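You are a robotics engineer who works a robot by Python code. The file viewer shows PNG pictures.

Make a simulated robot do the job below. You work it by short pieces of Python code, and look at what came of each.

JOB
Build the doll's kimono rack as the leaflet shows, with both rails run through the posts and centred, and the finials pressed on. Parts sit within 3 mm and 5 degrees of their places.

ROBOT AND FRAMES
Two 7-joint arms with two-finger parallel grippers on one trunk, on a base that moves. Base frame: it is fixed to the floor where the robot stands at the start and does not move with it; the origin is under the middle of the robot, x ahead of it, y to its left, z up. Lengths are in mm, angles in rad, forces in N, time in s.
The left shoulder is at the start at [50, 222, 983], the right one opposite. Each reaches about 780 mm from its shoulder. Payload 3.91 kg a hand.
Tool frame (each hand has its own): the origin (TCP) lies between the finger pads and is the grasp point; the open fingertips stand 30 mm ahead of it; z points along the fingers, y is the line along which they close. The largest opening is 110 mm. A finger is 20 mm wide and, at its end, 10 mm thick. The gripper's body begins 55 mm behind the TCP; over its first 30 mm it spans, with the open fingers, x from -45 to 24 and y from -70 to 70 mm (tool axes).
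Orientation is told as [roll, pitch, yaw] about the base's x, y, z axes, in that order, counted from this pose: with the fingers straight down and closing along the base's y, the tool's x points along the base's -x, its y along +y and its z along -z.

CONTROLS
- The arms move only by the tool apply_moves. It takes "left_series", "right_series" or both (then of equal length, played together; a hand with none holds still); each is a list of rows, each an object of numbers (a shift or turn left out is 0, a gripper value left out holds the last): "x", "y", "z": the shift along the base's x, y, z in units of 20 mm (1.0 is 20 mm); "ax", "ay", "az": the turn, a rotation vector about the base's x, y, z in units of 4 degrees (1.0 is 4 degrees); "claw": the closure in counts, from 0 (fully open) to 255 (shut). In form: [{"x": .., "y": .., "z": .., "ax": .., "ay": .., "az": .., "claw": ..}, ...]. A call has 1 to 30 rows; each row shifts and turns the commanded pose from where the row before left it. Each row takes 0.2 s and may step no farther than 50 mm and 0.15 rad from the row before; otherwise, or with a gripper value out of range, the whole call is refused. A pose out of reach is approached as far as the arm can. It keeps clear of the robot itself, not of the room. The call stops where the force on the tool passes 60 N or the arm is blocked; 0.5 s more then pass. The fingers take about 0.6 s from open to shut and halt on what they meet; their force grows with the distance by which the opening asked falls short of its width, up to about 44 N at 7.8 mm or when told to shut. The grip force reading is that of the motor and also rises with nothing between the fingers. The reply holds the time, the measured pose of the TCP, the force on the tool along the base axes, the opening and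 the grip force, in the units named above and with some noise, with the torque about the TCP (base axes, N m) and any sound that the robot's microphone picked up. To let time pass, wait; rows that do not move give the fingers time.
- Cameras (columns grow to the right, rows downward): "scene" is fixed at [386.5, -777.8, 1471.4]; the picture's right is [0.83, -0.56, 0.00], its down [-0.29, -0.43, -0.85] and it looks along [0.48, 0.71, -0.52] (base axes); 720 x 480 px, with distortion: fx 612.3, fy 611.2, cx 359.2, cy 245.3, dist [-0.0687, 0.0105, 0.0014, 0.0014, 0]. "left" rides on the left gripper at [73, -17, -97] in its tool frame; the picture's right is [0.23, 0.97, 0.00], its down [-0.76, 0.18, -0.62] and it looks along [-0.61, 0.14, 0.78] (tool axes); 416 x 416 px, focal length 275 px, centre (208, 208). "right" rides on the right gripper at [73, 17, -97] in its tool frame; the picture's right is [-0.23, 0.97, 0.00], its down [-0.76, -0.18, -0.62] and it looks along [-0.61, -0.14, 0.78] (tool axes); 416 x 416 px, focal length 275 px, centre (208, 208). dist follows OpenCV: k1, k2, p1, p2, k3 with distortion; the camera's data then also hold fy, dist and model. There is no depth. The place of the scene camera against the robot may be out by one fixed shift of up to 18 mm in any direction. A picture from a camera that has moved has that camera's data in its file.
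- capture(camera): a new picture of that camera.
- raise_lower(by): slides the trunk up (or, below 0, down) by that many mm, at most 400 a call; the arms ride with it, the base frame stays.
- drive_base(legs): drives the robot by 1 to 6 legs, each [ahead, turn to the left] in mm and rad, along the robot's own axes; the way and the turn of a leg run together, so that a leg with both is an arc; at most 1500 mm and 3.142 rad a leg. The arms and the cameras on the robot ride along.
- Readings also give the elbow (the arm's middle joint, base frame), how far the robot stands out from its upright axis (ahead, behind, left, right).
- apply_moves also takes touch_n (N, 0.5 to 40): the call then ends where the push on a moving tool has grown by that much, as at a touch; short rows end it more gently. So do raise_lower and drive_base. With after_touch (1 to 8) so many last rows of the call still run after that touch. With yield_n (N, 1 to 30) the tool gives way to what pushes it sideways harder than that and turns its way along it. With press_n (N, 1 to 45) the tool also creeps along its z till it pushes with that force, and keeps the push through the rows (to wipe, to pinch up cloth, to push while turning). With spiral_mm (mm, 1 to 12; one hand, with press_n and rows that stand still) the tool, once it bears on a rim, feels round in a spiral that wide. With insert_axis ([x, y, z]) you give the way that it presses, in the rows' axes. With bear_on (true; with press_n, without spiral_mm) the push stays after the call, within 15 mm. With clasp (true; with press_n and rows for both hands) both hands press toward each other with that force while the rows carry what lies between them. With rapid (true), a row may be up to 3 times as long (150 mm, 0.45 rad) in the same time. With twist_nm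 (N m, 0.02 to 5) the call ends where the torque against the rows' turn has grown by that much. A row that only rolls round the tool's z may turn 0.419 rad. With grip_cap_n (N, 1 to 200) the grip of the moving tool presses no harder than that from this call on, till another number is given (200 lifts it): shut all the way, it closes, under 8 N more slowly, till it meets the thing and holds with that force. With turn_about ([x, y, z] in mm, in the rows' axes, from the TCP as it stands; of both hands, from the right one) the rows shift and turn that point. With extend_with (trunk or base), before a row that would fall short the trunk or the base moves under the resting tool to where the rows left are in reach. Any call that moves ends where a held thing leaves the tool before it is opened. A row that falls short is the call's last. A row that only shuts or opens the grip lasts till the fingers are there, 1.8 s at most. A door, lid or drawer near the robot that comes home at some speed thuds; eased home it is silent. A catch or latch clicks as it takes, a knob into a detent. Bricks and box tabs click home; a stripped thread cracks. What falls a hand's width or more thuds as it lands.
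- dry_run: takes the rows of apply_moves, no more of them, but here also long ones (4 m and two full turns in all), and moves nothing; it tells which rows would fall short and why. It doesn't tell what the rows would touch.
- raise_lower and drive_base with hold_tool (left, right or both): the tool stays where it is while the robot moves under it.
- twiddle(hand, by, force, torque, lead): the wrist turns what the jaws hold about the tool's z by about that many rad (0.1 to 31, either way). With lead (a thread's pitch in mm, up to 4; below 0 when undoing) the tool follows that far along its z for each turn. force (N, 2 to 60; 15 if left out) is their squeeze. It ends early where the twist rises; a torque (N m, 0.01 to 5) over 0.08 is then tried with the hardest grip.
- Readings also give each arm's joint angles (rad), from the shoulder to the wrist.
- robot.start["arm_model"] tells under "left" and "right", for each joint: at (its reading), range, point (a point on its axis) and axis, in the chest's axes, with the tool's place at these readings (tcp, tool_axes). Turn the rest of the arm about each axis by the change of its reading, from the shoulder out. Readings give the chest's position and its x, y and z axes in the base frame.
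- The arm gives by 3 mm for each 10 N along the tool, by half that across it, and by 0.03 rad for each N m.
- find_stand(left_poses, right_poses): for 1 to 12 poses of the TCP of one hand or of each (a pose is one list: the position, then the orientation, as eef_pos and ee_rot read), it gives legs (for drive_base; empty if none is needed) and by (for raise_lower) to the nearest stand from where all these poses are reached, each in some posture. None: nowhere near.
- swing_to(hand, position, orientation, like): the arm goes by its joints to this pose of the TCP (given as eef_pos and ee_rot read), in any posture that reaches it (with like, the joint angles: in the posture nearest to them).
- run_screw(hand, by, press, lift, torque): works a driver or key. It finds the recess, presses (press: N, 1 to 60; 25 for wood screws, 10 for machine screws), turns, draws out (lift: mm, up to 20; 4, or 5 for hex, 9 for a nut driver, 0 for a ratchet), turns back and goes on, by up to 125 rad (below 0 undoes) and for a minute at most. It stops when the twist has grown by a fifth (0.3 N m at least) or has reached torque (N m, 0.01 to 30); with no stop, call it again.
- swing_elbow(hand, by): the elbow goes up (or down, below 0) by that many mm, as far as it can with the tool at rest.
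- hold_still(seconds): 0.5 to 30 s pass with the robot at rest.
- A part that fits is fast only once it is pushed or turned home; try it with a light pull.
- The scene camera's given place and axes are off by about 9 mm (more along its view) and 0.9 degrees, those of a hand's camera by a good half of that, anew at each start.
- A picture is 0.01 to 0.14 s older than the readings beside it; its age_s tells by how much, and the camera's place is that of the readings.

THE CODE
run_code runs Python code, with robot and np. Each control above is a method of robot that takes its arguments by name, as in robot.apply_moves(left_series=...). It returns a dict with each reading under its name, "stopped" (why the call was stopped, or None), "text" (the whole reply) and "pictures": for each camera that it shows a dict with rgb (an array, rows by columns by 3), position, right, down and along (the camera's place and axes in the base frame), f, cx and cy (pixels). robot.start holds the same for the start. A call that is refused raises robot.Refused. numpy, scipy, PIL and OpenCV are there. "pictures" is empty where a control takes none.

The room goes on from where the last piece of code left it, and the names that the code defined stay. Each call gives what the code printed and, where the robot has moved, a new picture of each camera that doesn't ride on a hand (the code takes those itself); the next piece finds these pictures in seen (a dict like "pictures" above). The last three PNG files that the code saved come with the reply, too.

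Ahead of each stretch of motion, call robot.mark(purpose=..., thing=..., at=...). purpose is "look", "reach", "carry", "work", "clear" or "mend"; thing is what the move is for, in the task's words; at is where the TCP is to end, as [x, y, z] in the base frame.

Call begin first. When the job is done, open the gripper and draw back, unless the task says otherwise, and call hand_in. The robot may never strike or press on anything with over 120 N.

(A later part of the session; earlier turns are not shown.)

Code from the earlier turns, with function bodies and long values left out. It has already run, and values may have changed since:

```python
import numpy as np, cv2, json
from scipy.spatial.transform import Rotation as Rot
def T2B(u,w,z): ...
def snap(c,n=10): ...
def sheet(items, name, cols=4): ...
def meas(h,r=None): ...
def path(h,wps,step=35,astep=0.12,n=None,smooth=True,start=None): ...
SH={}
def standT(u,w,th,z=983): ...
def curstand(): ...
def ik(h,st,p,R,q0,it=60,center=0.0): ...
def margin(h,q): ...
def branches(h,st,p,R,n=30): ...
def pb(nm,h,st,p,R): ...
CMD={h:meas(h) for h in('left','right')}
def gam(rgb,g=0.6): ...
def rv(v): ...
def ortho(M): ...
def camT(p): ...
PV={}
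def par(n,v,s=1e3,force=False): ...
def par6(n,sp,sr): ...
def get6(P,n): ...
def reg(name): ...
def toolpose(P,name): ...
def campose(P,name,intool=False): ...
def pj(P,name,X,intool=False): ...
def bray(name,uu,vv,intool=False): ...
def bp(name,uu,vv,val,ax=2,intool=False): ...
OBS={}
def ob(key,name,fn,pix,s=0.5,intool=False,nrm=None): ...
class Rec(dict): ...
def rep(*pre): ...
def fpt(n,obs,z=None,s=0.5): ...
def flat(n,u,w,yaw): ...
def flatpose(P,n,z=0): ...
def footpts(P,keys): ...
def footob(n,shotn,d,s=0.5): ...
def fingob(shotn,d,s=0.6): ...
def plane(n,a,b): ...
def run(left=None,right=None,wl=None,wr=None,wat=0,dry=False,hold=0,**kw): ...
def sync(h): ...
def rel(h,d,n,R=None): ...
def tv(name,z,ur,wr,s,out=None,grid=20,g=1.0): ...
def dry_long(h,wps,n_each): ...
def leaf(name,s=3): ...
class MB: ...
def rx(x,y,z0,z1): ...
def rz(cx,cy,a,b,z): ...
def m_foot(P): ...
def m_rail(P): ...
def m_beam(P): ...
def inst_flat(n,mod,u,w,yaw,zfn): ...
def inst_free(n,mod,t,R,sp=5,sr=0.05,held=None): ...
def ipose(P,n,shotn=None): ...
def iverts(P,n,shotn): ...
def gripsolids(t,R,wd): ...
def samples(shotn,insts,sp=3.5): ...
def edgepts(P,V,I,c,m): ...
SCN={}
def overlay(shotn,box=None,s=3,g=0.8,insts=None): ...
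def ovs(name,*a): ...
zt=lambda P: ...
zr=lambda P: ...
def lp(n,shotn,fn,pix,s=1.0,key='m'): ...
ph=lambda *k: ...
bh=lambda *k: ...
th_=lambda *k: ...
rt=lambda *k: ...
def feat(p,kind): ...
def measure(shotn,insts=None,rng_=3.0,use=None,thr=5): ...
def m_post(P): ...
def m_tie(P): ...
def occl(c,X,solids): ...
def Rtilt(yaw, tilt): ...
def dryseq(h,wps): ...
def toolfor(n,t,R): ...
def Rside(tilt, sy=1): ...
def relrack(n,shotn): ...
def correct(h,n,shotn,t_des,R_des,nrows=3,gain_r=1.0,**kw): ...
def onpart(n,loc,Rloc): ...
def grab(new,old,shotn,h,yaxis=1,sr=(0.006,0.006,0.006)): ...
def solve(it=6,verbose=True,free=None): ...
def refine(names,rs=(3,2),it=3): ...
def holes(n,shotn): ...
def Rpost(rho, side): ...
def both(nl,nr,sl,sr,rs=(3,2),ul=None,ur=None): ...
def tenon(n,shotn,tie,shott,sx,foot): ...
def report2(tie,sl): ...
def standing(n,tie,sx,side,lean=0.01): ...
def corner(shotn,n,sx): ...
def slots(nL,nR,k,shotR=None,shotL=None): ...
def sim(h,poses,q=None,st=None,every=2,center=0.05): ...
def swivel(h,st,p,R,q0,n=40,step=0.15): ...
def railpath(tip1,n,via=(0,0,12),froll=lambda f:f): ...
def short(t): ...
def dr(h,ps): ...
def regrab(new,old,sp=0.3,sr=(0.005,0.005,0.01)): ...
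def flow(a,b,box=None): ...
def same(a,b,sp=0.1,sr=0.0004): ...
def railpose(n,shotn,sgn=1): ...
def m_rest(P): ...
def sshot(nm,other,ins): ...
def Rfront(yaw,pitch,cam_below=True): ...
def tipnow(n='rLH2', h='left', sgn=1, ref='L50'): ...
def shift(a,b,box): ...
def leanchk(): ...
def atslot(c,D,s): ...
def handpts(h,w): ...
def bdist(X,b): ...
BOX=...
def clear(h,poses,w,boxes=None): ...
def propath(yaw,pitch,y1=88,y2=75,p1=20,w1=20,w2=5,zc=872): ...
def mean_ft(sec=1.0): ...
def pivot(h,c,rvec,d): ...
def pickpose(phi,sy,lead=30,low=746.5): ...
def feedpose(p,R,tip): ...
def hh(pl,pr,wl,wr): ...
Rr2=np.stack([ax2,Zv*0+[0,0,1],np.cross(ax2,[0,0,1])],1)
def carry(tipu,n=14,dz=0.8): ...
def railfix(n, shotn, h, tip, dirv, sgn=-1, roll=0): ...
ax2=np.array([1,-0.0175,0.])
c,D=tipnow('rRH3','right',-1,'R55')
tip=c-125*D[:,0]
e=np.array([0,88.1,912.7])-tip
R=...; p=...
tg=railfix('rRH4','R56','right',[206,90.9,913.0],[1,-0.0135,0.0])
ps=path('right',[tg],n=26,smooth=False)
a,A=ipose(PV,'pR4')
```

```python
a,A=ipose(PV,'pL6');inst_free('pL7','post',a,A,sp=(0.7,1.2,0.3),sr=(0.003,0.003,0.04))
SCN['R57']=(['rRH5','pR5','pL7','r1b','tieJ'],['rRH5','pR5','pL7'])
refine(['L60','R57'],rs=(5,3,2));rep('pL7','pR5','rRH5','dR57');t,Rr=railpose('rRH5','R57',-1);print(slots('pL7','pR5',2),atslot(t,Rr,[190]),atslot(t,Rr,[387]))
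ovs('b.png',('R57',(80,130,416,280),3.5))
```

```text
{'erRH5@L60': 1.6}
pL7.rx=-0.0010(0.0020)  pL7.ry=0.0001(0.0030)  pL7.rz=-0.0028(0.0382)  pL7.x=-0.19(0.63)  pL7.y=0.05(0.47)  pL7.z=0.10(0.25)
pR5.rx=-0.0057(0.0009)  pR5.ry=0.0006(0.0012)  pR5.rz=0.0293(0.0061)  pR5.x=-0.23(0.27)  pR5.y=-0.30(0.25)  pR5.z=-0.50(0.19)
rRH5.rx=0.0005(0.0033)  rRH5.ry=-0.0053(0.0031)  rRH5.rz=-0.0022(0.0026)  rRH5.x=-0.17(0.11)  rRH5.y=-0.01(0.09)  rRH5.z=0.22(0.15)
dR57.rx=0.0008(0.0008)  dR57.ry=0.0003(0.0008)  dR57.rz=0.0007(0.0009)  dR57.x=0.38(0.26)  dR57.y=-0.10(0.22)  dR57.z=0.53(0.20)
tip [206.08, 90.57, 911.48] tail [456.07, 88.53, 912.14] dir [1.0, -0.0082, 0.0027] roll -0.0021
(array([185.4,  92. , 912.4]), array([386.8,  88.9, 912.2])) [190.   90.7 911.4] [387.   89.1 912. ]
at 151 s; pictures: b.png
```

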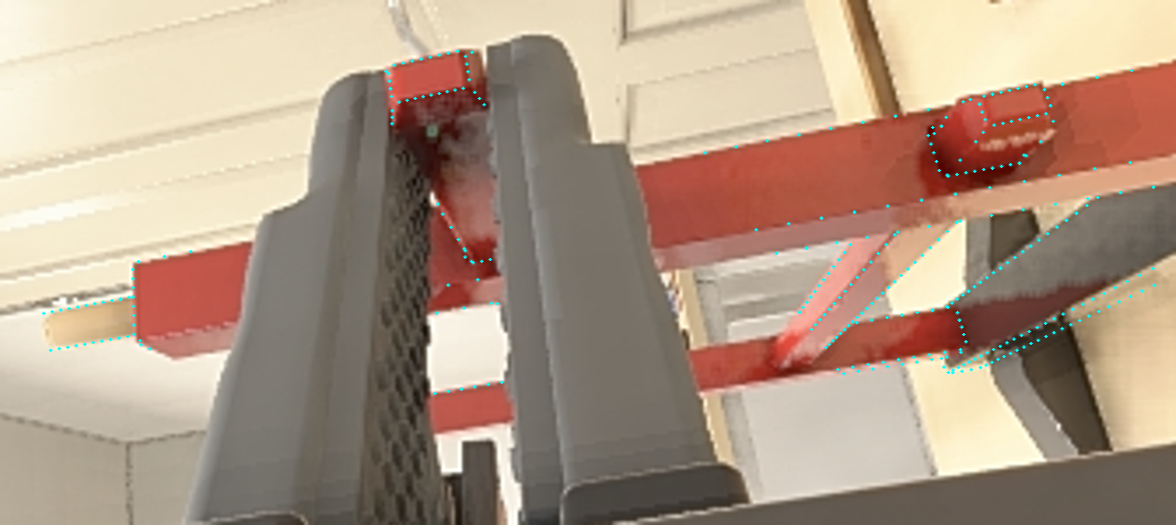

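```python
sync('right');p,R=CMD['right']
r=run(right=path('right',[(p+[-9,0.5,0.9],R)],n=2,smooth=False))
c,D=tipnow('rRH5','right',-1,'R57');tip=c-125*D[:,0];e=np.array([0,91.3,912.9])-tip;e[0]=0;print(e)
s0=snap('scene');sheet([(s0['rgb'],150,215,70,7)],'a.png')
```

```text
t 151.3 stopped: None
right T [443.8  67.6 912.4] z [-0.564, 0.826, 0.0] y [0.005, 0.004, -1.0] F [ 0.2 -1.  -0.6] Tq [-0.06, -0.01, 0.0] w 10.6 g 44.0 
   elbow [ 640.  -362.5  944.4] q [-0.635, 0.171, -0.278, 2.189, -1.475, 0.284, -0.138]
  * right joints allow a turn about the tool's z of [5.76, -0.524]
   err right [ 0.7 -1.4 -0.5] [ 1.1 -1.7 -0. ]
tip [197.8, 89.72, 911.49] tail [447.79, 87.67, 912.57] dir [1.0, -0.0082, 0.0043]
[0.  1.6 1.4]
at 151 s; pictures: scene, a.png
```

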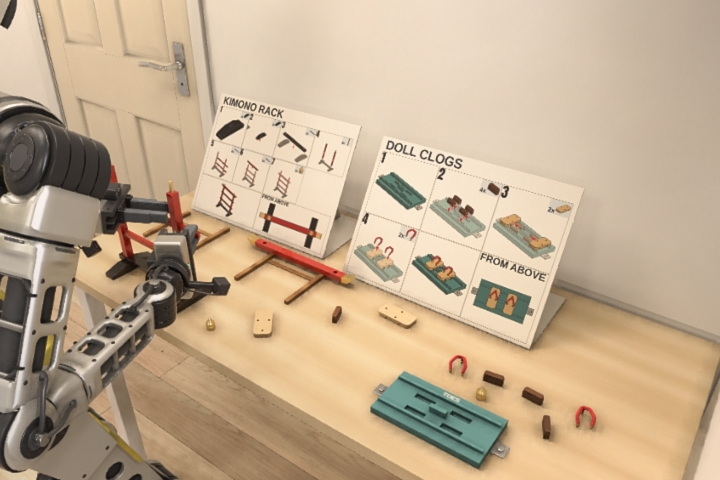

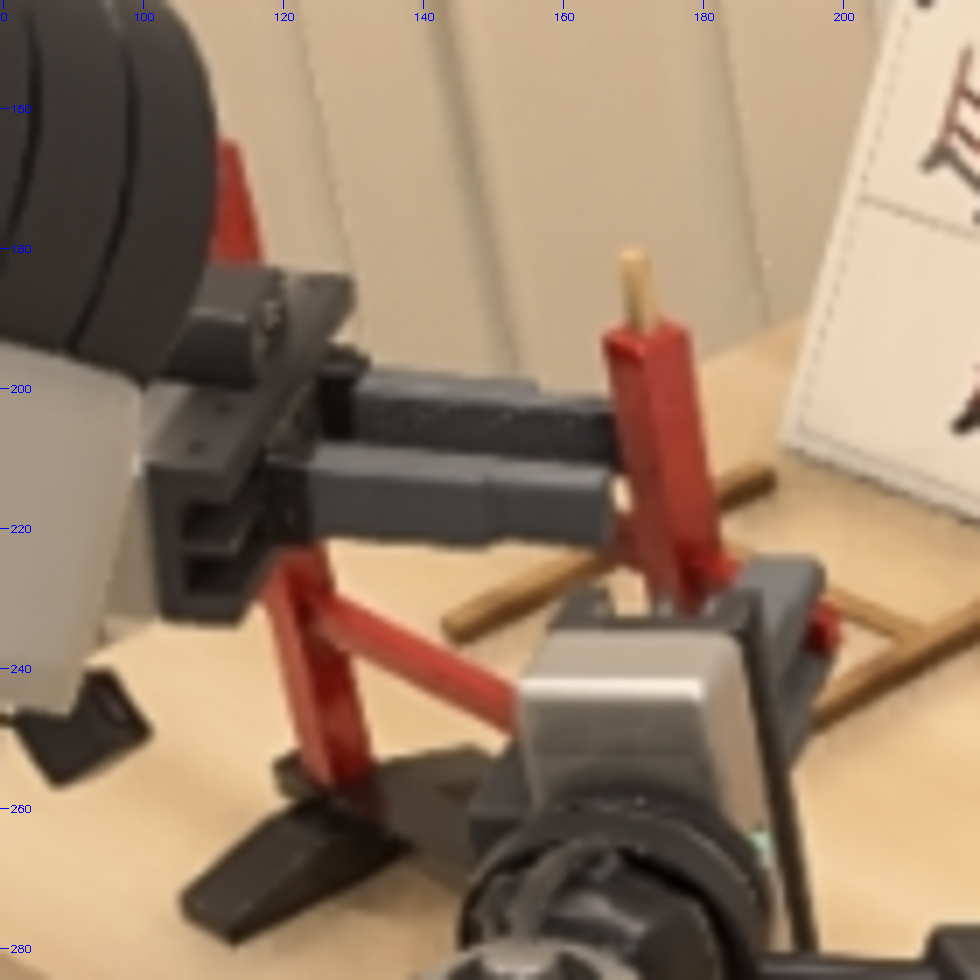

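```python
sync('right');p,R=CMD['right']
r=run(right=[(p+[-1.5,1.4,1.3],R)])
c,D=tipnow('rRH5','right',-1,'R57');tip=c-125*D[:,0];e=np.array([0,91.3,912.9])-tip;e[0]=0;print(e)
if np.abs(e).max()<1.2:
    sync('right');p,R=CMD['right'];du=183.0-tip[0]
    ps=path('right',[(p+e*0.5+[-1.5,0,0],R)],n=1,smooth=False);ps+=path('right',[(p+e*0.5+[du,0.1,0],R)],n=4,smooth=False,start=ps[-1])
    r=run(right=ps,touch_n=2.5,hold=2);tipnow('rRH5','right',-1,'R57')
    s1_=snap('scene');print(shift(s0['rgb'],s1_['rgb'],(113,162,122,181)));sheet([(s0['rgb'],150,215,70,5),(s1_['rgb'],150,215,70,5)],'a.png')
```

```text
t 152.1 stopped: None
right T [441.4  69.7 914. ] z [-0.566, 0.825, 0.0] y [0.005, 0.004, -1.0] F [-0.8  0.6 -0.9] Tq [-0.02, -0.09, -0.02] w 10.6 g 43.6 
   elbow [ 643.6 -360.9  943.9] q [-0.628, 0.178, -0.288, 2.192, -1.501, 0.271, -0.108]
  * right joints allow a turn about the tool's z of [5.76, -0.524]
   err right [-0.9  0.7  0.3] [-0. -0.  2.]
tip [195.34, 91.37, 913.09] tail [445.33, 89.82, 914.17] dir [1.0, -0.0062, 0.0043]
[ 0.  -0.1 -0.2]
t 154.1 stopped: None
right T [430.1  68.4 913.9] z [-0.564, 0.826, 0.0] y [0.005, 0.004, -1.0] F [-0.7  0.6 -0.1] Tq [-0.01, -0.06, -0.01] w 10.6 g 43.8 
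   elbow [ 680.  -337.6  938.8] q [-0.555, 0.312, -0.436, 2.182, -1.342, 0.077, -0.22]
  * left_mean force [-0.08, -0.61, -0.39]
  * right_mean force [0.03, -0.47, -0.82]
  * right joints allow a turn about the tool's z of [6.283, -0.175]
   err right [ 1.  -1.4 -0. ] [-0.  0. -2.]
tip [184.06, 90.52, 912.99] tail [434.05, 88.47, 914.07] dir [1.0, -0.0082, 0.0043]
[-2.1  1.6]
at 154 s; pictures: scene, a.png
```

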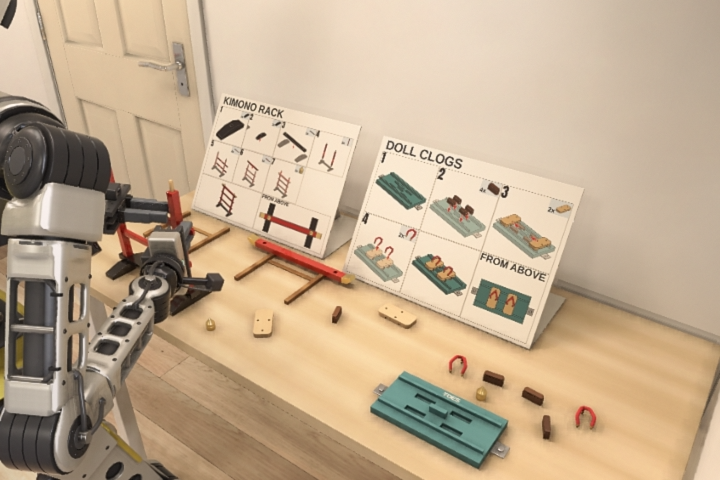

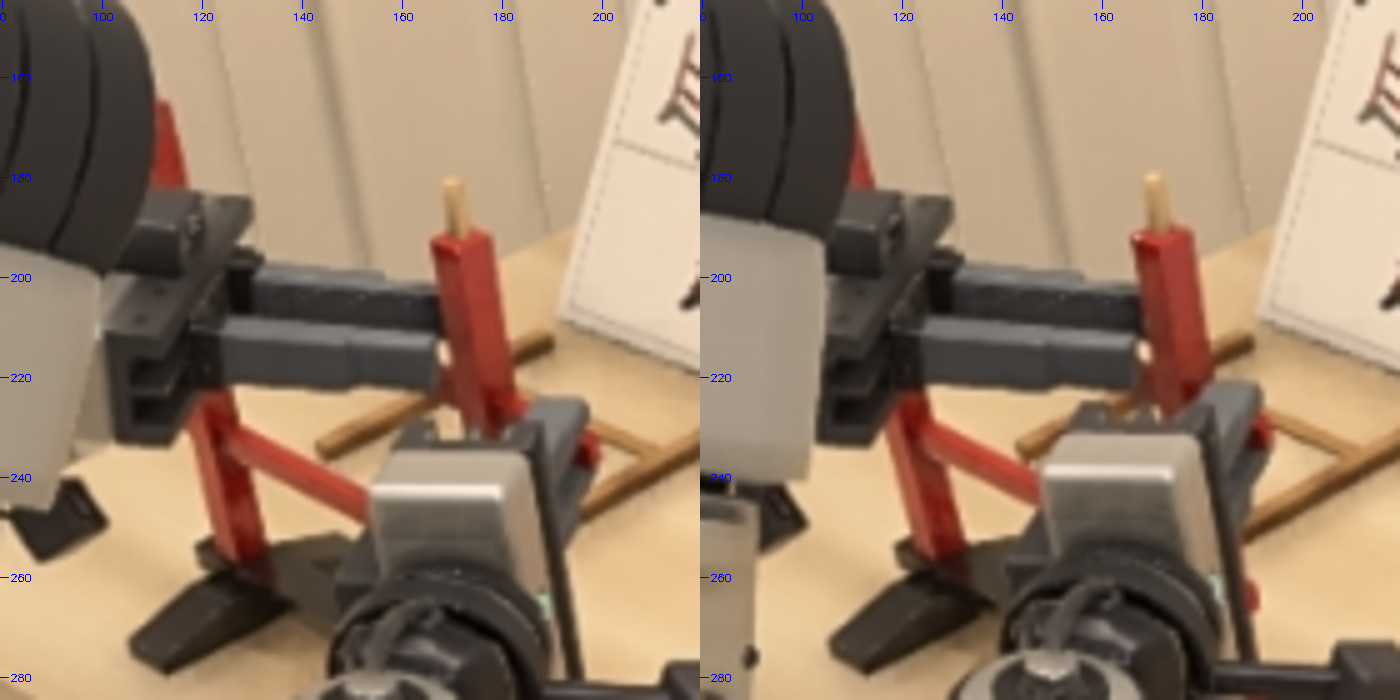

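```python
a,A=ipose(PV,'pL7');inst_free('pL8','post',a,A@np.eye(3),sp=(0.7,0.5,0.7),sr=(0.01,0.04,0.04));PV['pL8.ry']=-0.035
a,A=ipose(PV,'pR5');inst_free('pR6','post',a,A,sp=(0.5,0.7,1.5),sr=(0.01,0.01,0.04));regrab('rRH6','rRH5',sp=0.2,sr=(0.004,0.003,0.006))
both('L61','R58',['pR6','rRH6'],['rRH6','pR6','pL8','r1b','tieJ'],rs=None,ur=['rRH6','pR6','pL8']);same('L60','L61')
refine(['L61','R58'],rs=(4,3,2));rep('pL8','pR6','rRH6');t,Rr=railpose('rRH6','R58',-1);print(slots('pL8','pR6',2))
def edge_x(im,rows,x0,x1):
    f=im[...,0].astype(float)-im[...,1];out=[]
    for y in rows:
        v=f[y,x0:x1];hi=v[:2].max();lo=v[-3:].mean();out.append(x0+np.clip((v-lo)/(hi-lo),0,1).sum())
    return np.round(out,2)
for im in(s0['rgb'],s1_['rgb']): print(edge_x(im,[176,178,180],112,124),edge_x(im,[246,248,250],126,138))
print(pj(PV,'S5',[[193,99,945],[203,99,945],[193,109,945],[193,99,955],[193,99,800],[203,99,800],[193,109,800]]))
sheet([(s0['rgb'],120,210,55,7),(s1_['rgb'],120,210,55,7)],'a.png');ovs('b.png',('R58',(80,130,416,280),3.5))
```

```text
pL8.rx=0.0056(0.0058)  pL8.ry=-0.0298(0.0311)  pL8.rz=-0.0138(0.0360)  pL8.x=-0.34(0.66)  pL8.y=-0.38(0.37)  pL8.z=0.53(0.42)
pR6.rx=-0.0070(0.0009)  pR6.ry=0.0011(0.0011)  pR6.rz=0.0092(0.0056)  pR6.x=-0.84(0.26)  pR6.y=-0.12(0.25)  pR6.z=0.93(0.22)
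rRH6.rx=-0.0017(0.0033)  rRH6.ry=-0.0015(0.0026)  rRH6.rz=-0.0011(0.0026)  rRH6.x=-0.06(0.10)  rRH6.y=-0.02(0.08)  rRH6.z=0.10(0.15)
tip [181.4, 91.28, 912.56] tail [431.39, 89.47, 914.3] dir [0.9999, -0.0072, 0.0069] roll -0.0012
(array([180.9,  90.9, 912.8]), array([386.1,  89.7, 913.1]))
[116.4 116.8 117.2] [131.6 132.2 132.4]
[114.  114.2 114.6] [131.2 131.6 132.2]
[[116.7 181.6]
 [119.7 182.9]
 [120.9 179.9]
 [115.8 177.1]
 [130.3 242.9]
 [133.1 244.4]
 [134.2 241. ]]
at 154 s; pictures: a.png, b.png
```

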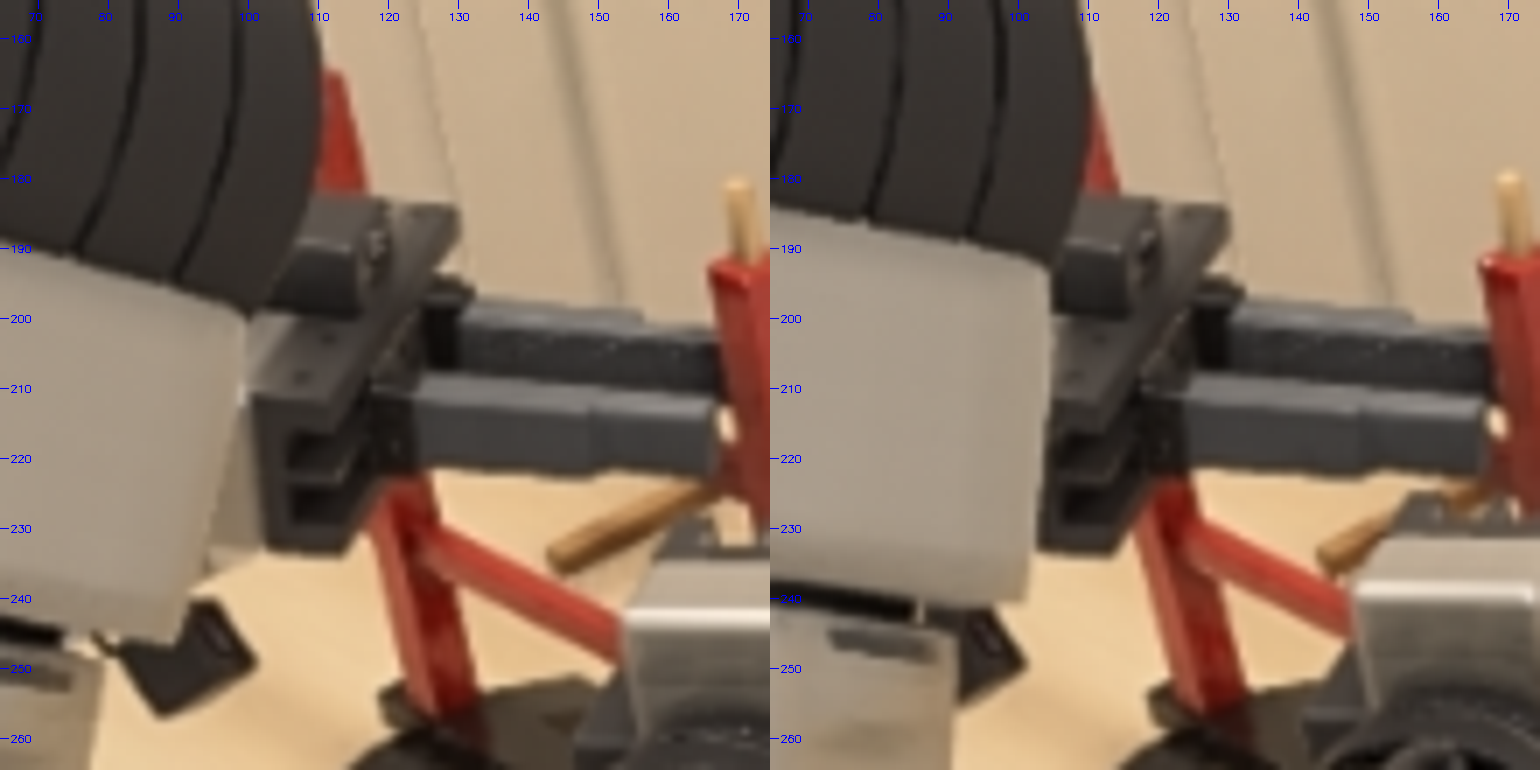

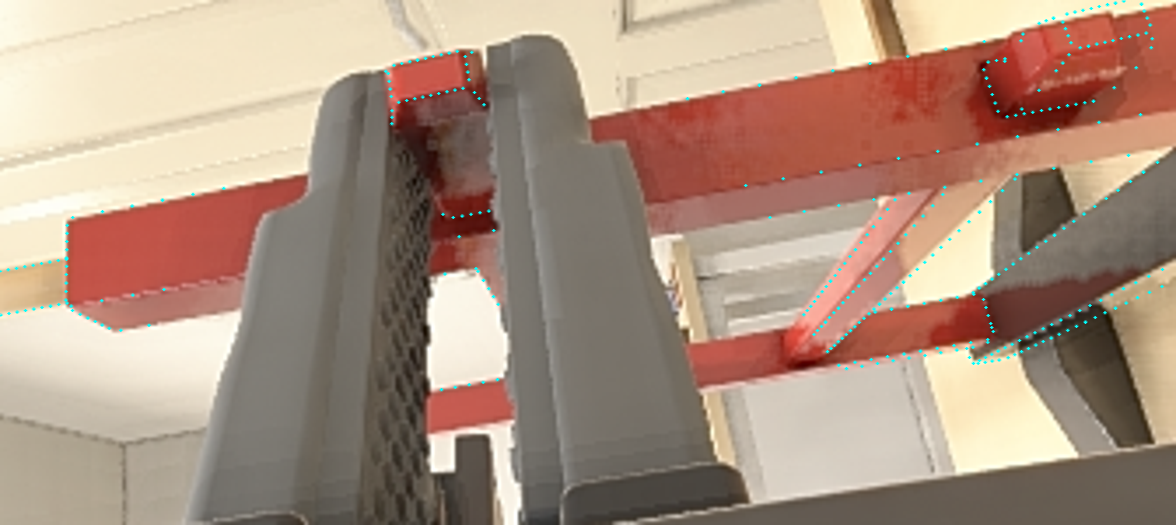

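```python
sync('right');p,R=CMD['right']
r=run(right=[(p+[-0.7,0.7,-1.2],R),(p+[-3.5,0.7,-1.2],R)],hold=3)
tipnow('rRH6','right',-1,'R58')
s2_=snap('scene')
for im in(s0['rgb'],s1_['rgb'],s2_['rgb']): print(edge_x(im,[176,178,180],112,124),edge_x(im,[246,248,250],126,138))
sheet([(s1_['rgb'],120,210,55,6),(s2_['rgb'],120,210,55,6)],'a.png')
```

```text
t 155.6 stopped: None
right T [425.2  69.9 913.3] z [-0.566, 0.825, 0.0] y [0.003, 0.002, -1.0] F [-0.1  0.6 -0.5] Tq [0.02, -0.05, 0.05] w 10.6 g 43.9 
   elbow [ 680.5 -332.5  938.7] q [-0.539, 0.321, -0.459, 2.175, -1.276, 0.054, -0.284]
  * left_mean force [0.09, 0.49, -0.27]
  * right_mean force [0.21, -0.21, -0.3]
  * right joints allow a turn about the tool's z of [5.934, 0.0]
   err right [-1.4  0.8  0.6] [-1.1  1.7  2. ]
tip [176.49, 92.32, 912.35] tail [426.48, 91.02, 913.67] dir [1.0, -0.0052, 0.0053]
[116.4 116.8 117.2] [131.6 132.2 132.4]
[114.  114.2 114.6] [131.2 131.6 132.2]
[114.4 114.8 115.1] [131.1 131.7 132.2]
at 156 s; pictures: scene, a.png
```

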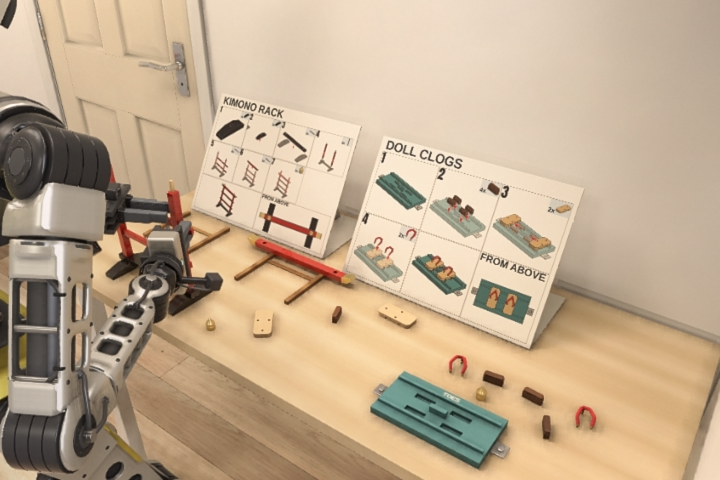

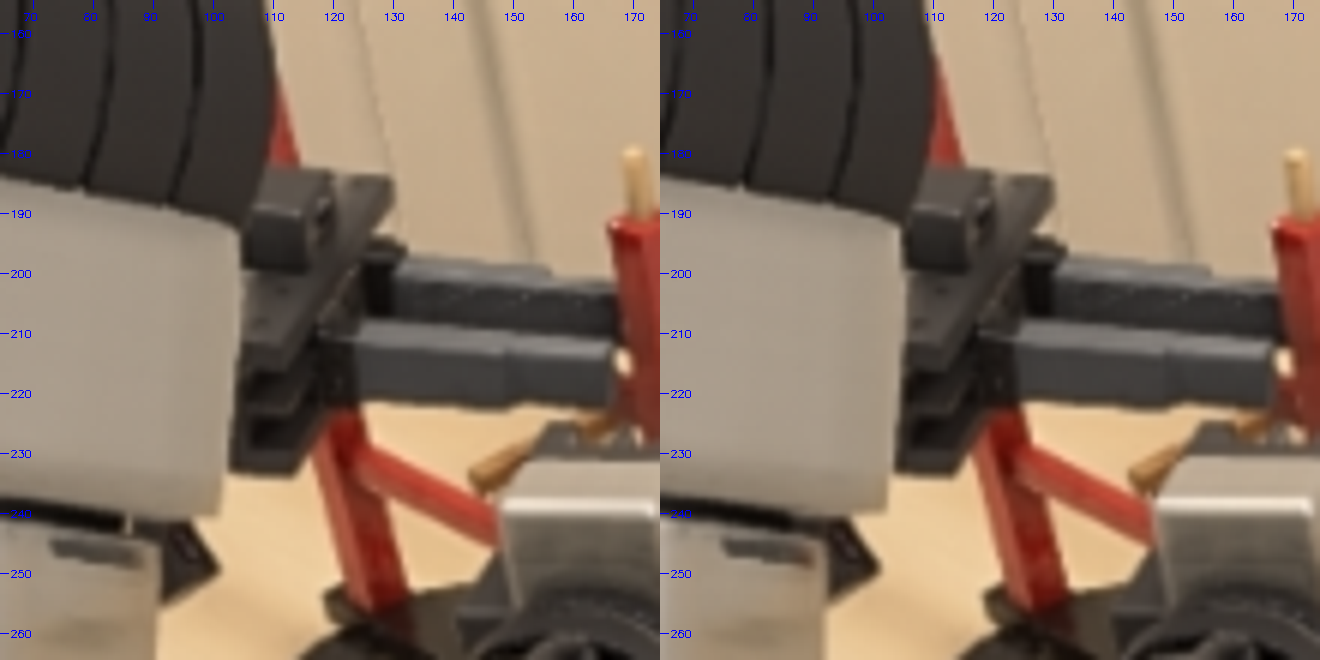

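```python
sync('right');p,R=CMD['right']
ps=[(p+[0.5,-0.5,-1.0],R),(p+[0.5,-0.5,-1.0],R),(p+[12,-0.7,-1.0],R),(p+[26,-1,-1.0],R),(p+[36,-1,-1.0],R)]
print(dr('right',ps))
robot.mark(purpose='work',thing='upper rail',at=T2B(436,68,912).tolist())
r=run(right=ps,wr=23)
s3_=snap('scene')
for im in(s0['rgb'],s2_['rgb'],s3_['rgb']): print(edge_x(im,[176,178,180],112,124),edge_x(im,[246,248,250],126,138))
a,A=ipose(PV,'pR3');inst_free('pR7','post',a,A,sp=(0.7,0.7,0.5),sr=(0.01,0.01,0.04))
inst_free('r2','rail',[303,89.8,912],Rr2,sp=(4,1,0.7),sr=(0.02,0.003,0.003))
t,Rr=ipose(PV,'r1b');inst_free('r1c','rail',t,Rr,sp=(3,0.5,0.3),sr=(0.02,0.002,0.002))
both('L62','R59',['pR7','r2'],['r2','pR7','r1c'],rs=None);same('L61','L62');refine(['L62','R59'],rs=(5,3,2))
railpose('r2','R59');railpose('r1c','R59');print(slots('pL7','pR7',2),slots('pL7','pR7',1))
ovs('a.png',('L62',None,2.5));ovs('b.png',('R59',(60,120,416,280),3.2))
```

```text
ok
t 157.1 stopped: None
right T [462.   69.  912.3] z [-0.566, 0.825, 0.0] y [0.003, 0.002, -1.0] F [1.3 0.6 0.4] Tq [0.07, -0.0, 0.0] w 22.4 g 0.0 
   elbow [ 687.9 -346.6  948.7] q [-0.611, 0.342, -0.309, 2.197, -1.147, 0.175, -0.346]
  * right joints allow a turn about the tool's z of [5.76, -2.793]
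   err right [0.8 0.1 0. ] [0. 0. 0.]
[116.4 116.8 117.2] [131.6 132.2 132.4]
[114.4 114.8 115.1] [131.1 131.7 132.2]
[114.6 115.  115.3] [131.1 131.6 131.9]
tip [428.35, 87.86, 912.04] tail [178.4, 92.46, 913.19] dir [0.9998, -0.0184, -0.0046] roll -0.102
tip [409.44, 88.4, 831.43] tail [159.48, 92.58, 831.98] dir [0.9999, -0.0167, -0.0022] roll -0.032
(array([185.5,  91.9, 912.3]), array([386.7,  88.6, 912.3])) (array([185.9,  91.9, 832.2]), array([386.5,  88.4, 832.2]))
at 157 s; pictures: scene, a.png, b.png
```

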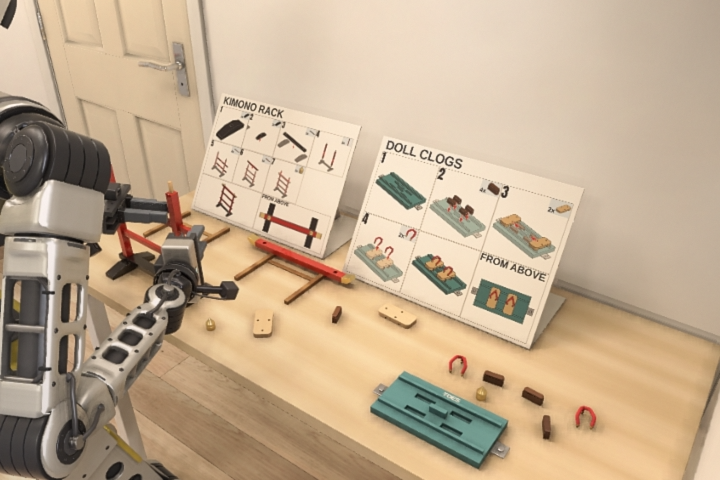

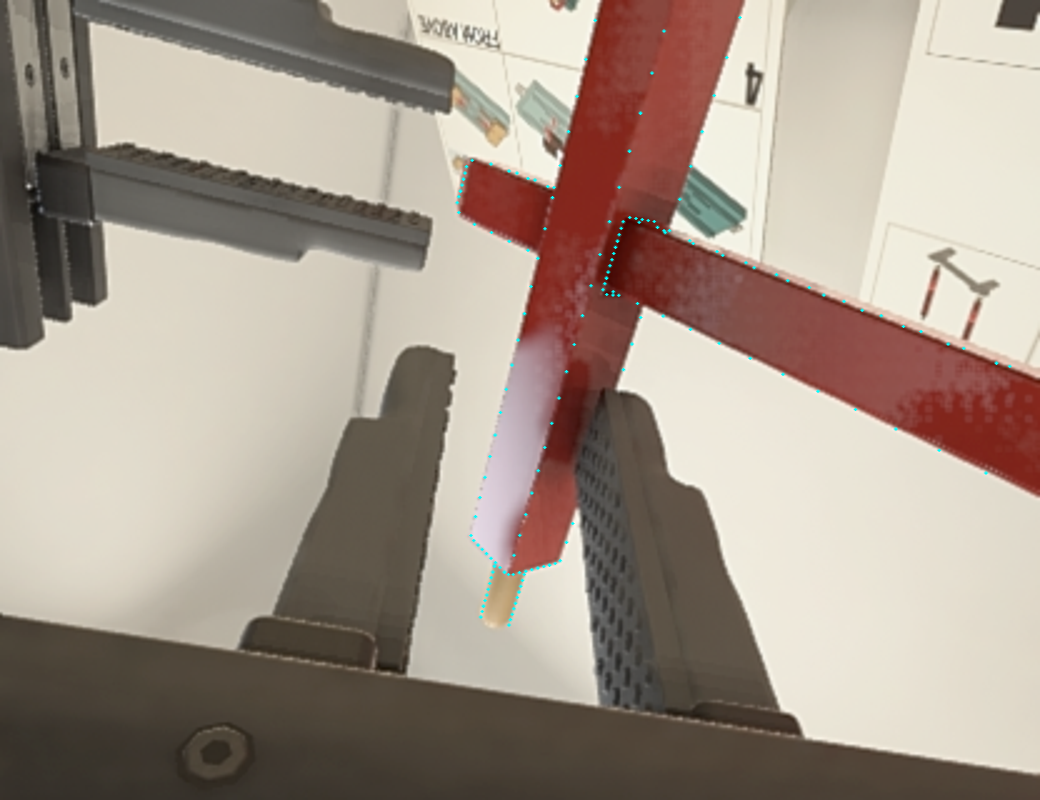

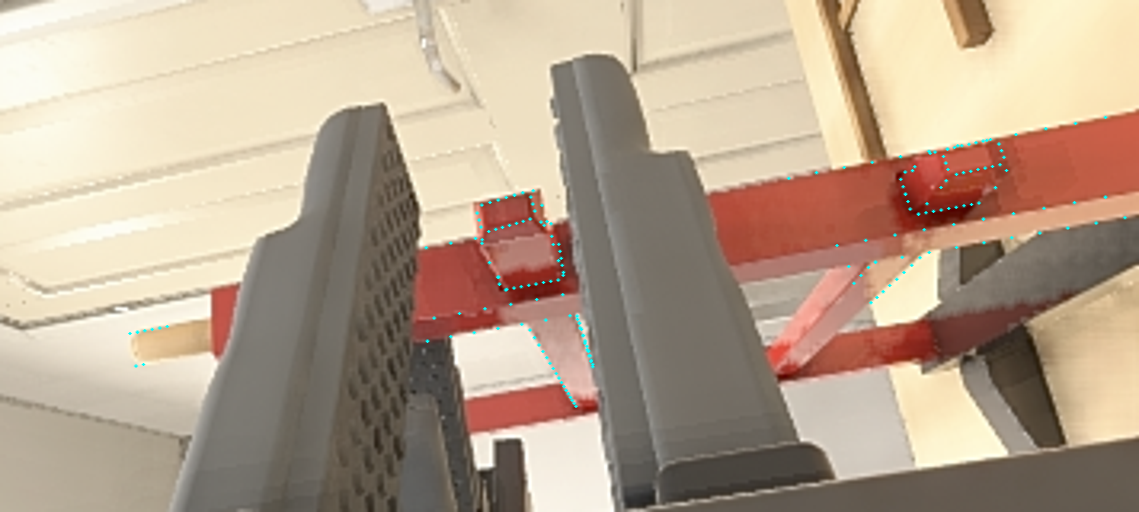

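```python
sync('right');p,R=CMD['right']
ps=[(p,R)]+path('right',[(np.array([438.0,70.3,912.0]),R)],n=7)
print(dr('right',ps))
r=run(right=ps,wr=1,touch_n=2.5)
s4_=snap('scene')
for im in(s0['rgb'],s3_['rgb'],s4_['rgb']): print(edge_x(im,[176,178,180],112,124),edge_x(im,[246,248,250],126,138))
a,A=ipose(PV,'pR7');inst_free('pR8','post',a,A,sp=(0.3,0.3,0.2),sr=(0.005,0.005,0.03))
t,Rr=ipose(PV,'r2');inst_free('r2b','rail',t+[meas('right')[0][0]-25.2-428.35,0,0],Rr,sp=(3,0.5,0.3),sr=(0.03,0.002,0.002))
both('L63','R60',['pR8','r2b'],['pR8','r1c'],rs=None);same('L62','L63');refine(['L63','R60'],rs=(4,3,2))
railpose('r2b','R60');railpose('r1c','R60');print(slots('pL7','pR8',2))
ovs('a.png',('L63',(140,30,300,140),6))
```

```text
ok
t 159.2 stopped: None
right T [438.1  70.3 911.9] z [-0.564, 0.826, 0.0] y [0.003, 0.002, -1.0] F [-0.1 -0.3 -0.5] Tq [-0.01, 0.01, -0.03] w 0.0 g 33.8 
   elbow [ 683.9 -336.6  941.3] q [-0.559, 0.332, -0.412, 2.18, -1.189, 0.091, -0.347]
  * right joints allow a turn about the tool's z of [5.76, -1.047]
   err right [ 0.1 -0.  -0.1] [ 0.  0. -2.]
[116.4 116.8 117.2] [131.6 132.2 132.4]
[114.6 115.  115.3] [131.1 131.6 131.9]
[114.5 114.9 115.2] [131.1 131.5 132. ]
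tip [413.58, 88.5, 912.1] tail [163.62, 92.95, 913.26] dir [0.9998, -0.0178, -0.0046] roll -0.1278
tip [408.56, 88.42, 831.4] tail [158.6, 92.9, 832.29] dir [0.9998, -0.0179, -0.0036] roll -0.0172
(array([185.5,  91.9, 912.3]), array([386.8,  88.6, 912.2]))
at 159 s; pictures: scene, a.png
```

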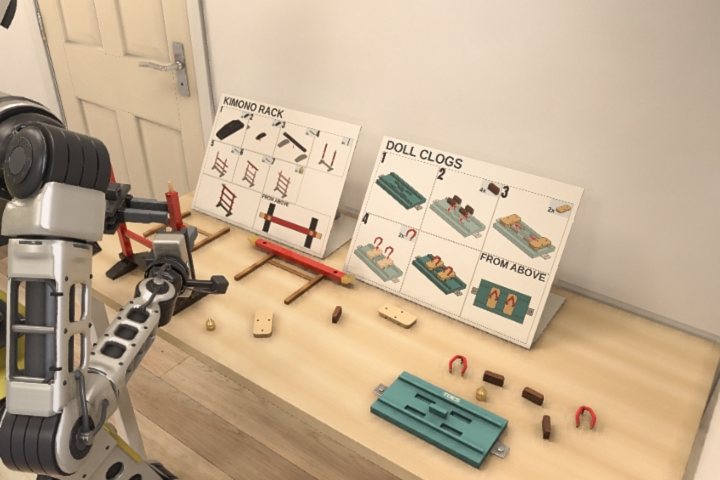

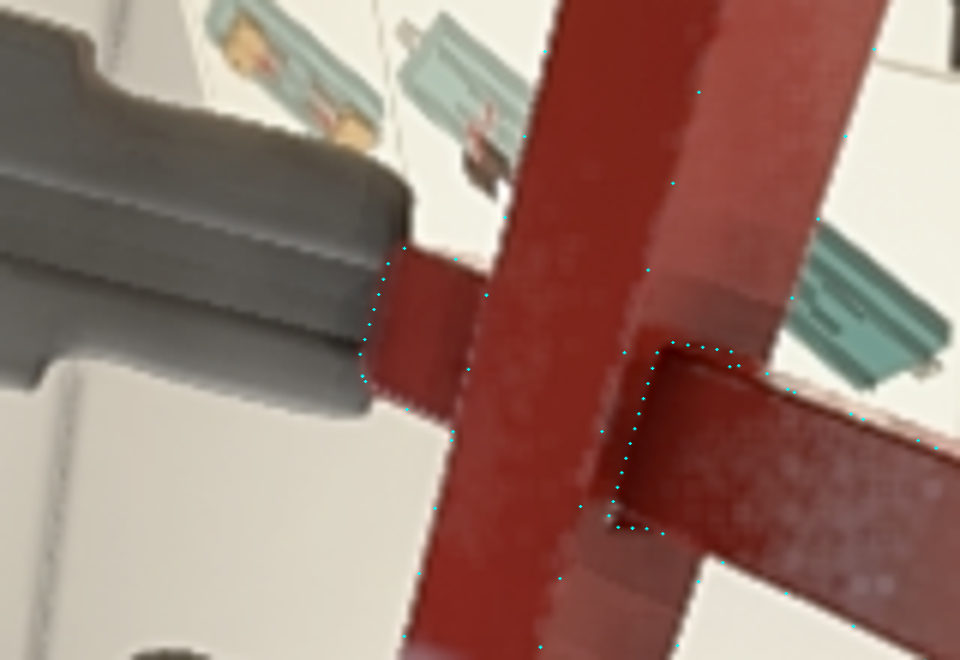

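```python
sync('right');sync('left');p,R=CMD['right'];q,Q=CMD['left']
r=run(right=[(p+[-1.7,0,0],R)])
t,Rr=ipose(PV,'r2b');inst_free('r2c','rail',t+[-1.7,0,0],Rr,sp=(1.5,0.3,0.2),sr=(0.02,0.002,0.002))
both('L64','R61',['pR8','r2c'],None,rs=None);same('L63','L64');refine(['L64'],rs=(3,2));railpose('r2c','L64');print(slots('pL7','pR8',2))
sync('left');q,Q=CMD['left']
BOX['postL']=((168,84,772),(194,100,1008));BOX['rail2']=((160,84,905),(413,97,919));BOX['postR']=((379,80,772),(395,97,1008))
pl_=path('left',[(q+[-14,-18,-1],Q),(np.array([310,30,942.]),Q),(np.array([160,30,942.]),Q),(np.array([138,42,946.]),Q),(np.array([144,62.3,949.]),Q)],step=28)
clear('left',pl_,27);print(len(pl_),dr('left',pl_+[(np.array([162,62.3,949.]),Q)]))
```

```text
t 159.6 stopped: None
right T [436.4  70.7 911.5] z [-0.566, 0.825, 0.0] y [0.003, 0.002, -1.0] F [-0.1  0.5 -0.8] Tq [0.0, 0.01, 0.0] w 0.0 g 33.6 
   elbow [ 685.4 -336.1  940.1] q [-0.555, 0.332, -0.419, 2.178, -1.19, 0.086, -0.346]
  * right joints allow a turn about the tool's z of [5.76, -0.873]
   err right [ 0.   0.4 -0.4] [0. 0. 2.]
tip [412.26, 88.68, 912.18] tail [162.3, 93.06, 913.21] dir [0.9998, -0.0175, -0.0041] roll -0.1282
(array([185.5,  91.9, 912.3]), array([386.8,  88.5, 912.2]))
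fing-postR 8.2@1  fing-rail2 15.7@1  body-rail2 19.2@1  body-postL 29.2@5  fing-postL 7.9@11
11 ok
at 160 s; pictures: scene
```

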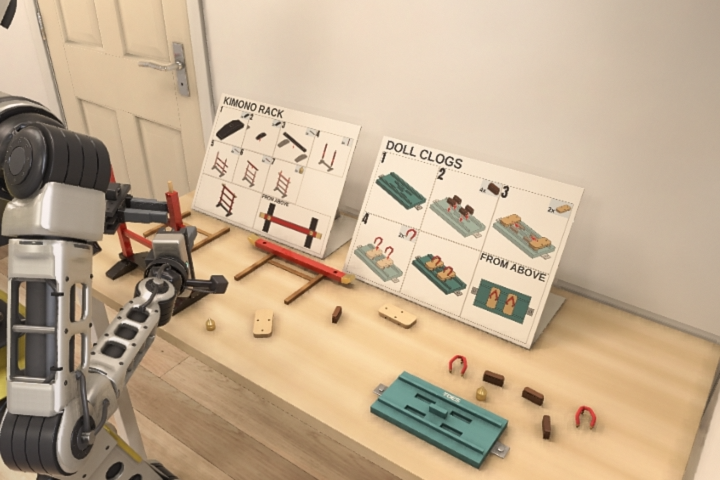

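```python
pl2=pl_+[(np.array([151,62.3,949.]),Q),(np.array([155,62.3,949.]),Q),(np.array([158,62.3,949.]),Q)]
robot.mark(purpose='work',thing='left post (set it upright)',at=T2B(161.5,62.3,949).tolist())
r=run(left=pl2)
a,A=ipose(PV,'pL7');inst_free('pL9','post',a,A,sp=(0.7,0.5,0.3),sr=(0.006,0.03,0.04));PV['pL9.ry']=-0.015
t,Rr=ipose(PV,'r1c');inst_free('r1d','rail',t,Rr,sp=(3,0.5,0.3),sr=(0.02,0.002,0.002))
both('L65','R62',['pL9','r2c'],['pR8','r1d'],rs=None);refine(['L65','R62'],rs=(6,3,2));rep('pL9')
railpose('r1d','R62');railpose('r2c','L65');print(slots('pL9','pR8',2),slots('pL9','pR8',1))
s5_=snap('scene')
for im in(s0['rgb'],s4_['rgb'],s5_['rgb']): print(edge_x(im,[176,178,180],112,124),edge_x(im,[246,248,250],126,138))
ovs('a.png',('L65',None,2.5));ovs('b.png',('R62',(60,100,416,280),3.2))
```

```text
t 162.8 stopped: None
left T [156.5  62.3 948.4] z [0.778, 0.617, -0.116] y [-0.622, 0.783, 0.001] F [-0.6 -0.6 -0.6] Tq [0.0, 0.01, 0.04] w 26.8 g 0.2 
   elbow [-147.4 -181.1 1178.9] q [-0.787, 1.595, -0.218, 2.204, 0.922, 0.649, -0.065]
  * left joints allow a turn about the tool's z of [2.967, -3.316]
   err left [-1.5  0.  -0.6] [0.4 0.3 9. ]
pL9.rx=-0.0041(0.0023)  pL9.ry=-0.0257(0.0025)  pL9.rz=0.1355(0.0093)  pL9.x=0.58(0.44)  pL9.y=-0.17(0.40)  pL9.z=0.31(0.18)
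tip [409.01, 88.4, 831.47] tail [159.06, 93.09, 832.56] dir [0.9998, -0.0188, -0.0043] roll -0.0067
tip [411.38, 88.0, 912.11] tail [161.44, 93.33, 912.99] dir [0.9998, -0.0213, -0.0035] roll -0.1271
(array([182.5,  92. , 912.6]), array([386.7,  88.5, 912.2])) (array([185. ,  91.8, 832.4]), array([386.6,  88.4, 832. ]))
[116.4 116.8 117.2] [131.6 132.2 132.4]
[114.5 114.9 115.2] [131.1 131.5 132. ]
[115.  115.5 115.9] [131.1 131.4 132.1]
at 163 s; pictures: scene, a.png, b.png
```

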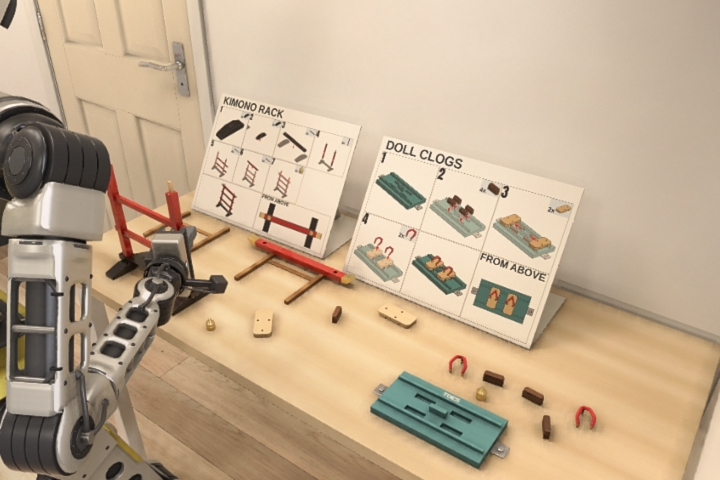

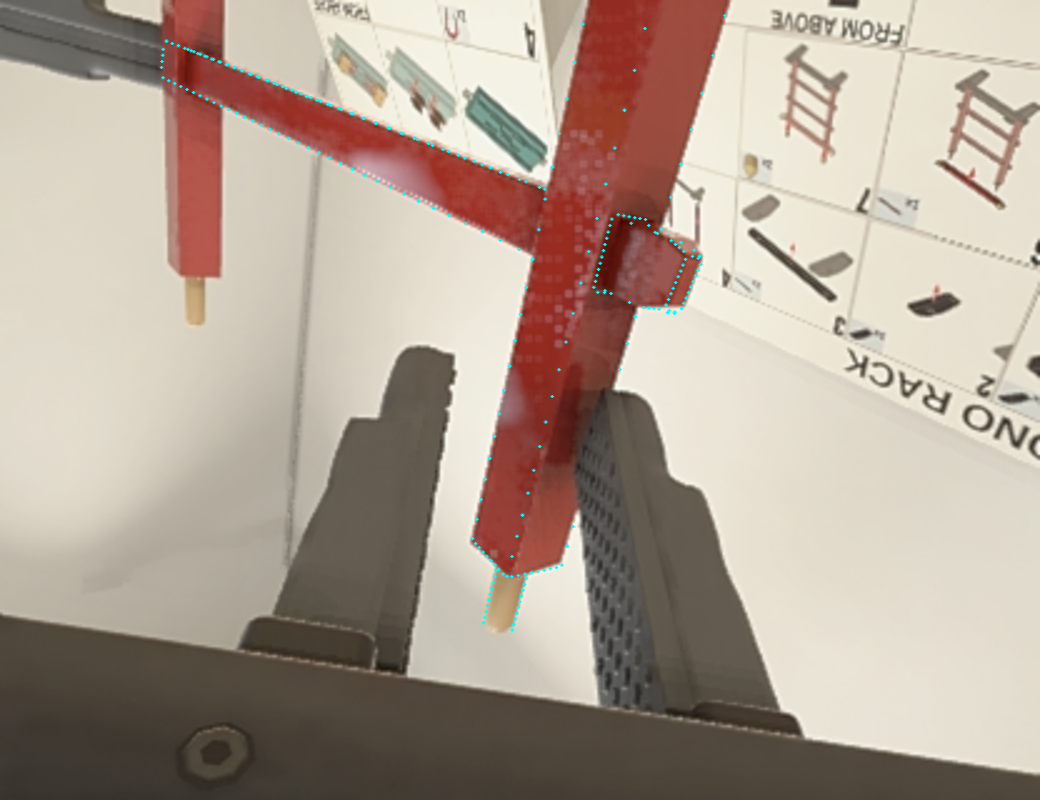

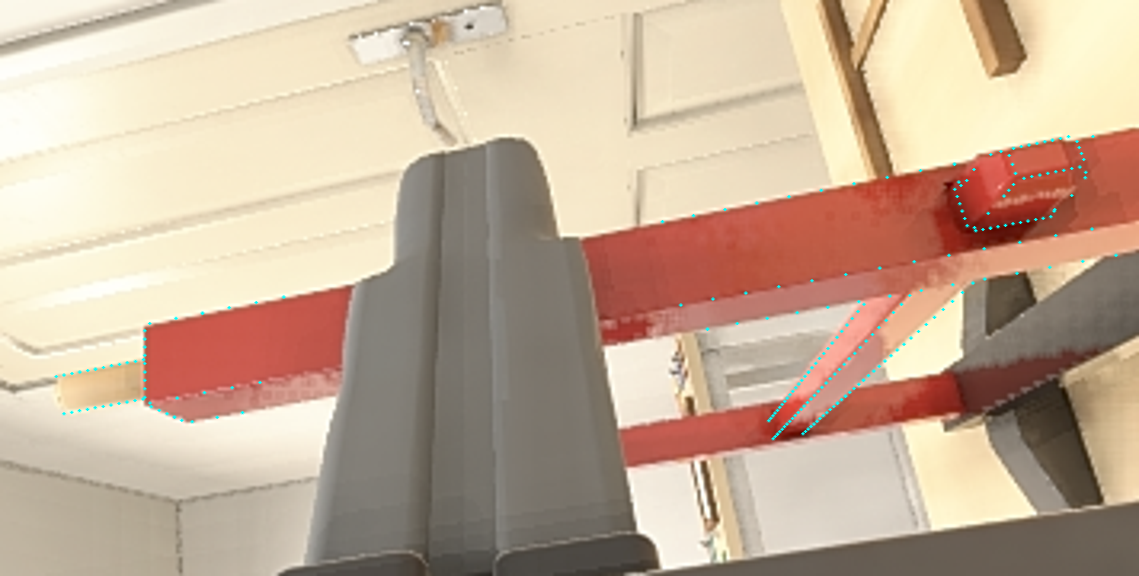

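```python
sync('left');q,Q=CMD['left']
r=run(left=path('left',[(q+[4.6,0,0],Q)],n=3,smooth=False),hold=1)
a,A=ipose(PV,'pL7');inst_free('pL10','post',a,A,sp=(0.7,0.5,0.3),sr=(0.006,0.02,0.03))
t,Rr=ipose(PV,'r1b');inst_free('r1e','rail',t,Rr,sp=(3,0.5,0.3),sr=(0.02,0.002,0.002))
t,Rr=ipose(PV,'r2c');inst_free('r2d','rail',t,Rr,sp=(1,0.4,0.3),sr=(0.04,0.002,0.002))
a,A=ipose(PV,'pR8');inst_free('pR9','post',a,A,sp=(0.3,0.3,0.2),sr=(0.005,0.005,0.03))
for k in [k for k in OBS if 'pL9' in k]: OBS.pop(k)
both('L66','R63',['pL10','r2d','pR9'],['pR9','r1e','pL10'],rs=None);refine(['L66','R63'],rs=(5,3,2));rep('pL10','pR9')
railpose('r1e','R63');railpose('r2d','L66');print(slots('pL10','pR9',2),slots('pL10','pR9',1))
s6_=snap('scene')
for im in(s0['rgb'],s5_['rgb'],s6_['rgb']): print(edge_x(im,[176,178,180],112,124),edge_x(im,[246,248,250],126,138))
ovs('a.png',('L66',(50,0,300,270),4));ovs('b.png',('R63',(320,120,416,220),9))
sheet([(gam(SH[n]['rgb'],0.8),378,158,30,7) for n in('R57','R60','R62','R63')],'c.png')
```

```text
t 163.8 stopped: None
left T [161.6  61.6 950.1] z [0.777, 0.618, -0.118] y [-0.622, 0.783, -0.0] F [-0.  -0.1  0.6] Tq [0.03, -0.04, 0.02] w 26.8 g 0.0 
   elbow [-140.5 -187.5 1174. ] q [-0.784, 1.573, -0.211, 2.217, 0.909, 0.621, -0.063]
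  * left joints allow a turn about the tool's z of [4.712, -3.316]
   err left [ 0.4 -0.7  1.7] [-1.8  1.1  1. ]
{'epL10@R63': 2.7}
pL10.rx=0.0035(0.0017)  pL10.ry=-0.0025(0.0017)  pL10.rz=0.0103(0.0083)  pL10.x=0.74(0.37)  pL10.y=0.87(0.26)  pL10.z=0.35(0.18)
pR9.rx=-0.0001(0.0010)  pR9.ry=-0.0007(0.0021)  pR9.rz=-0.0011(0.0066)  pR9.x=0.16(0.27)  pR9.y=-0.21(0.21)  pR9.z=-0.12(0.15)
tip [410.82, 87.99, 831.55] tail [160.86, 92.37, 832.15] dir [0.9998, -0.0175, -0.0024] roll -0.0105
tip [411.43, 87.84, 912.13] tail [161.49, 93.27, 912.78] dir [0.9998, -0.0217, -0.0026] roll -0.1135
(array([185.9,  92.3, 912.7]), array([386.8,  88.3, 912. ])) (array([186.6,  92.5, 832.5]), array([386.7,  88.2, 831.8]))
[116.4 116.8 117.2] [131.6 132.2 132.4]
[115.  115.5 115.9] [131.1 131.4 132.1]
[116.  116.4 116.9] [131.5 131.9 132.1]
at 164 s; pictures: scene, a.png, b.png, c.png
```

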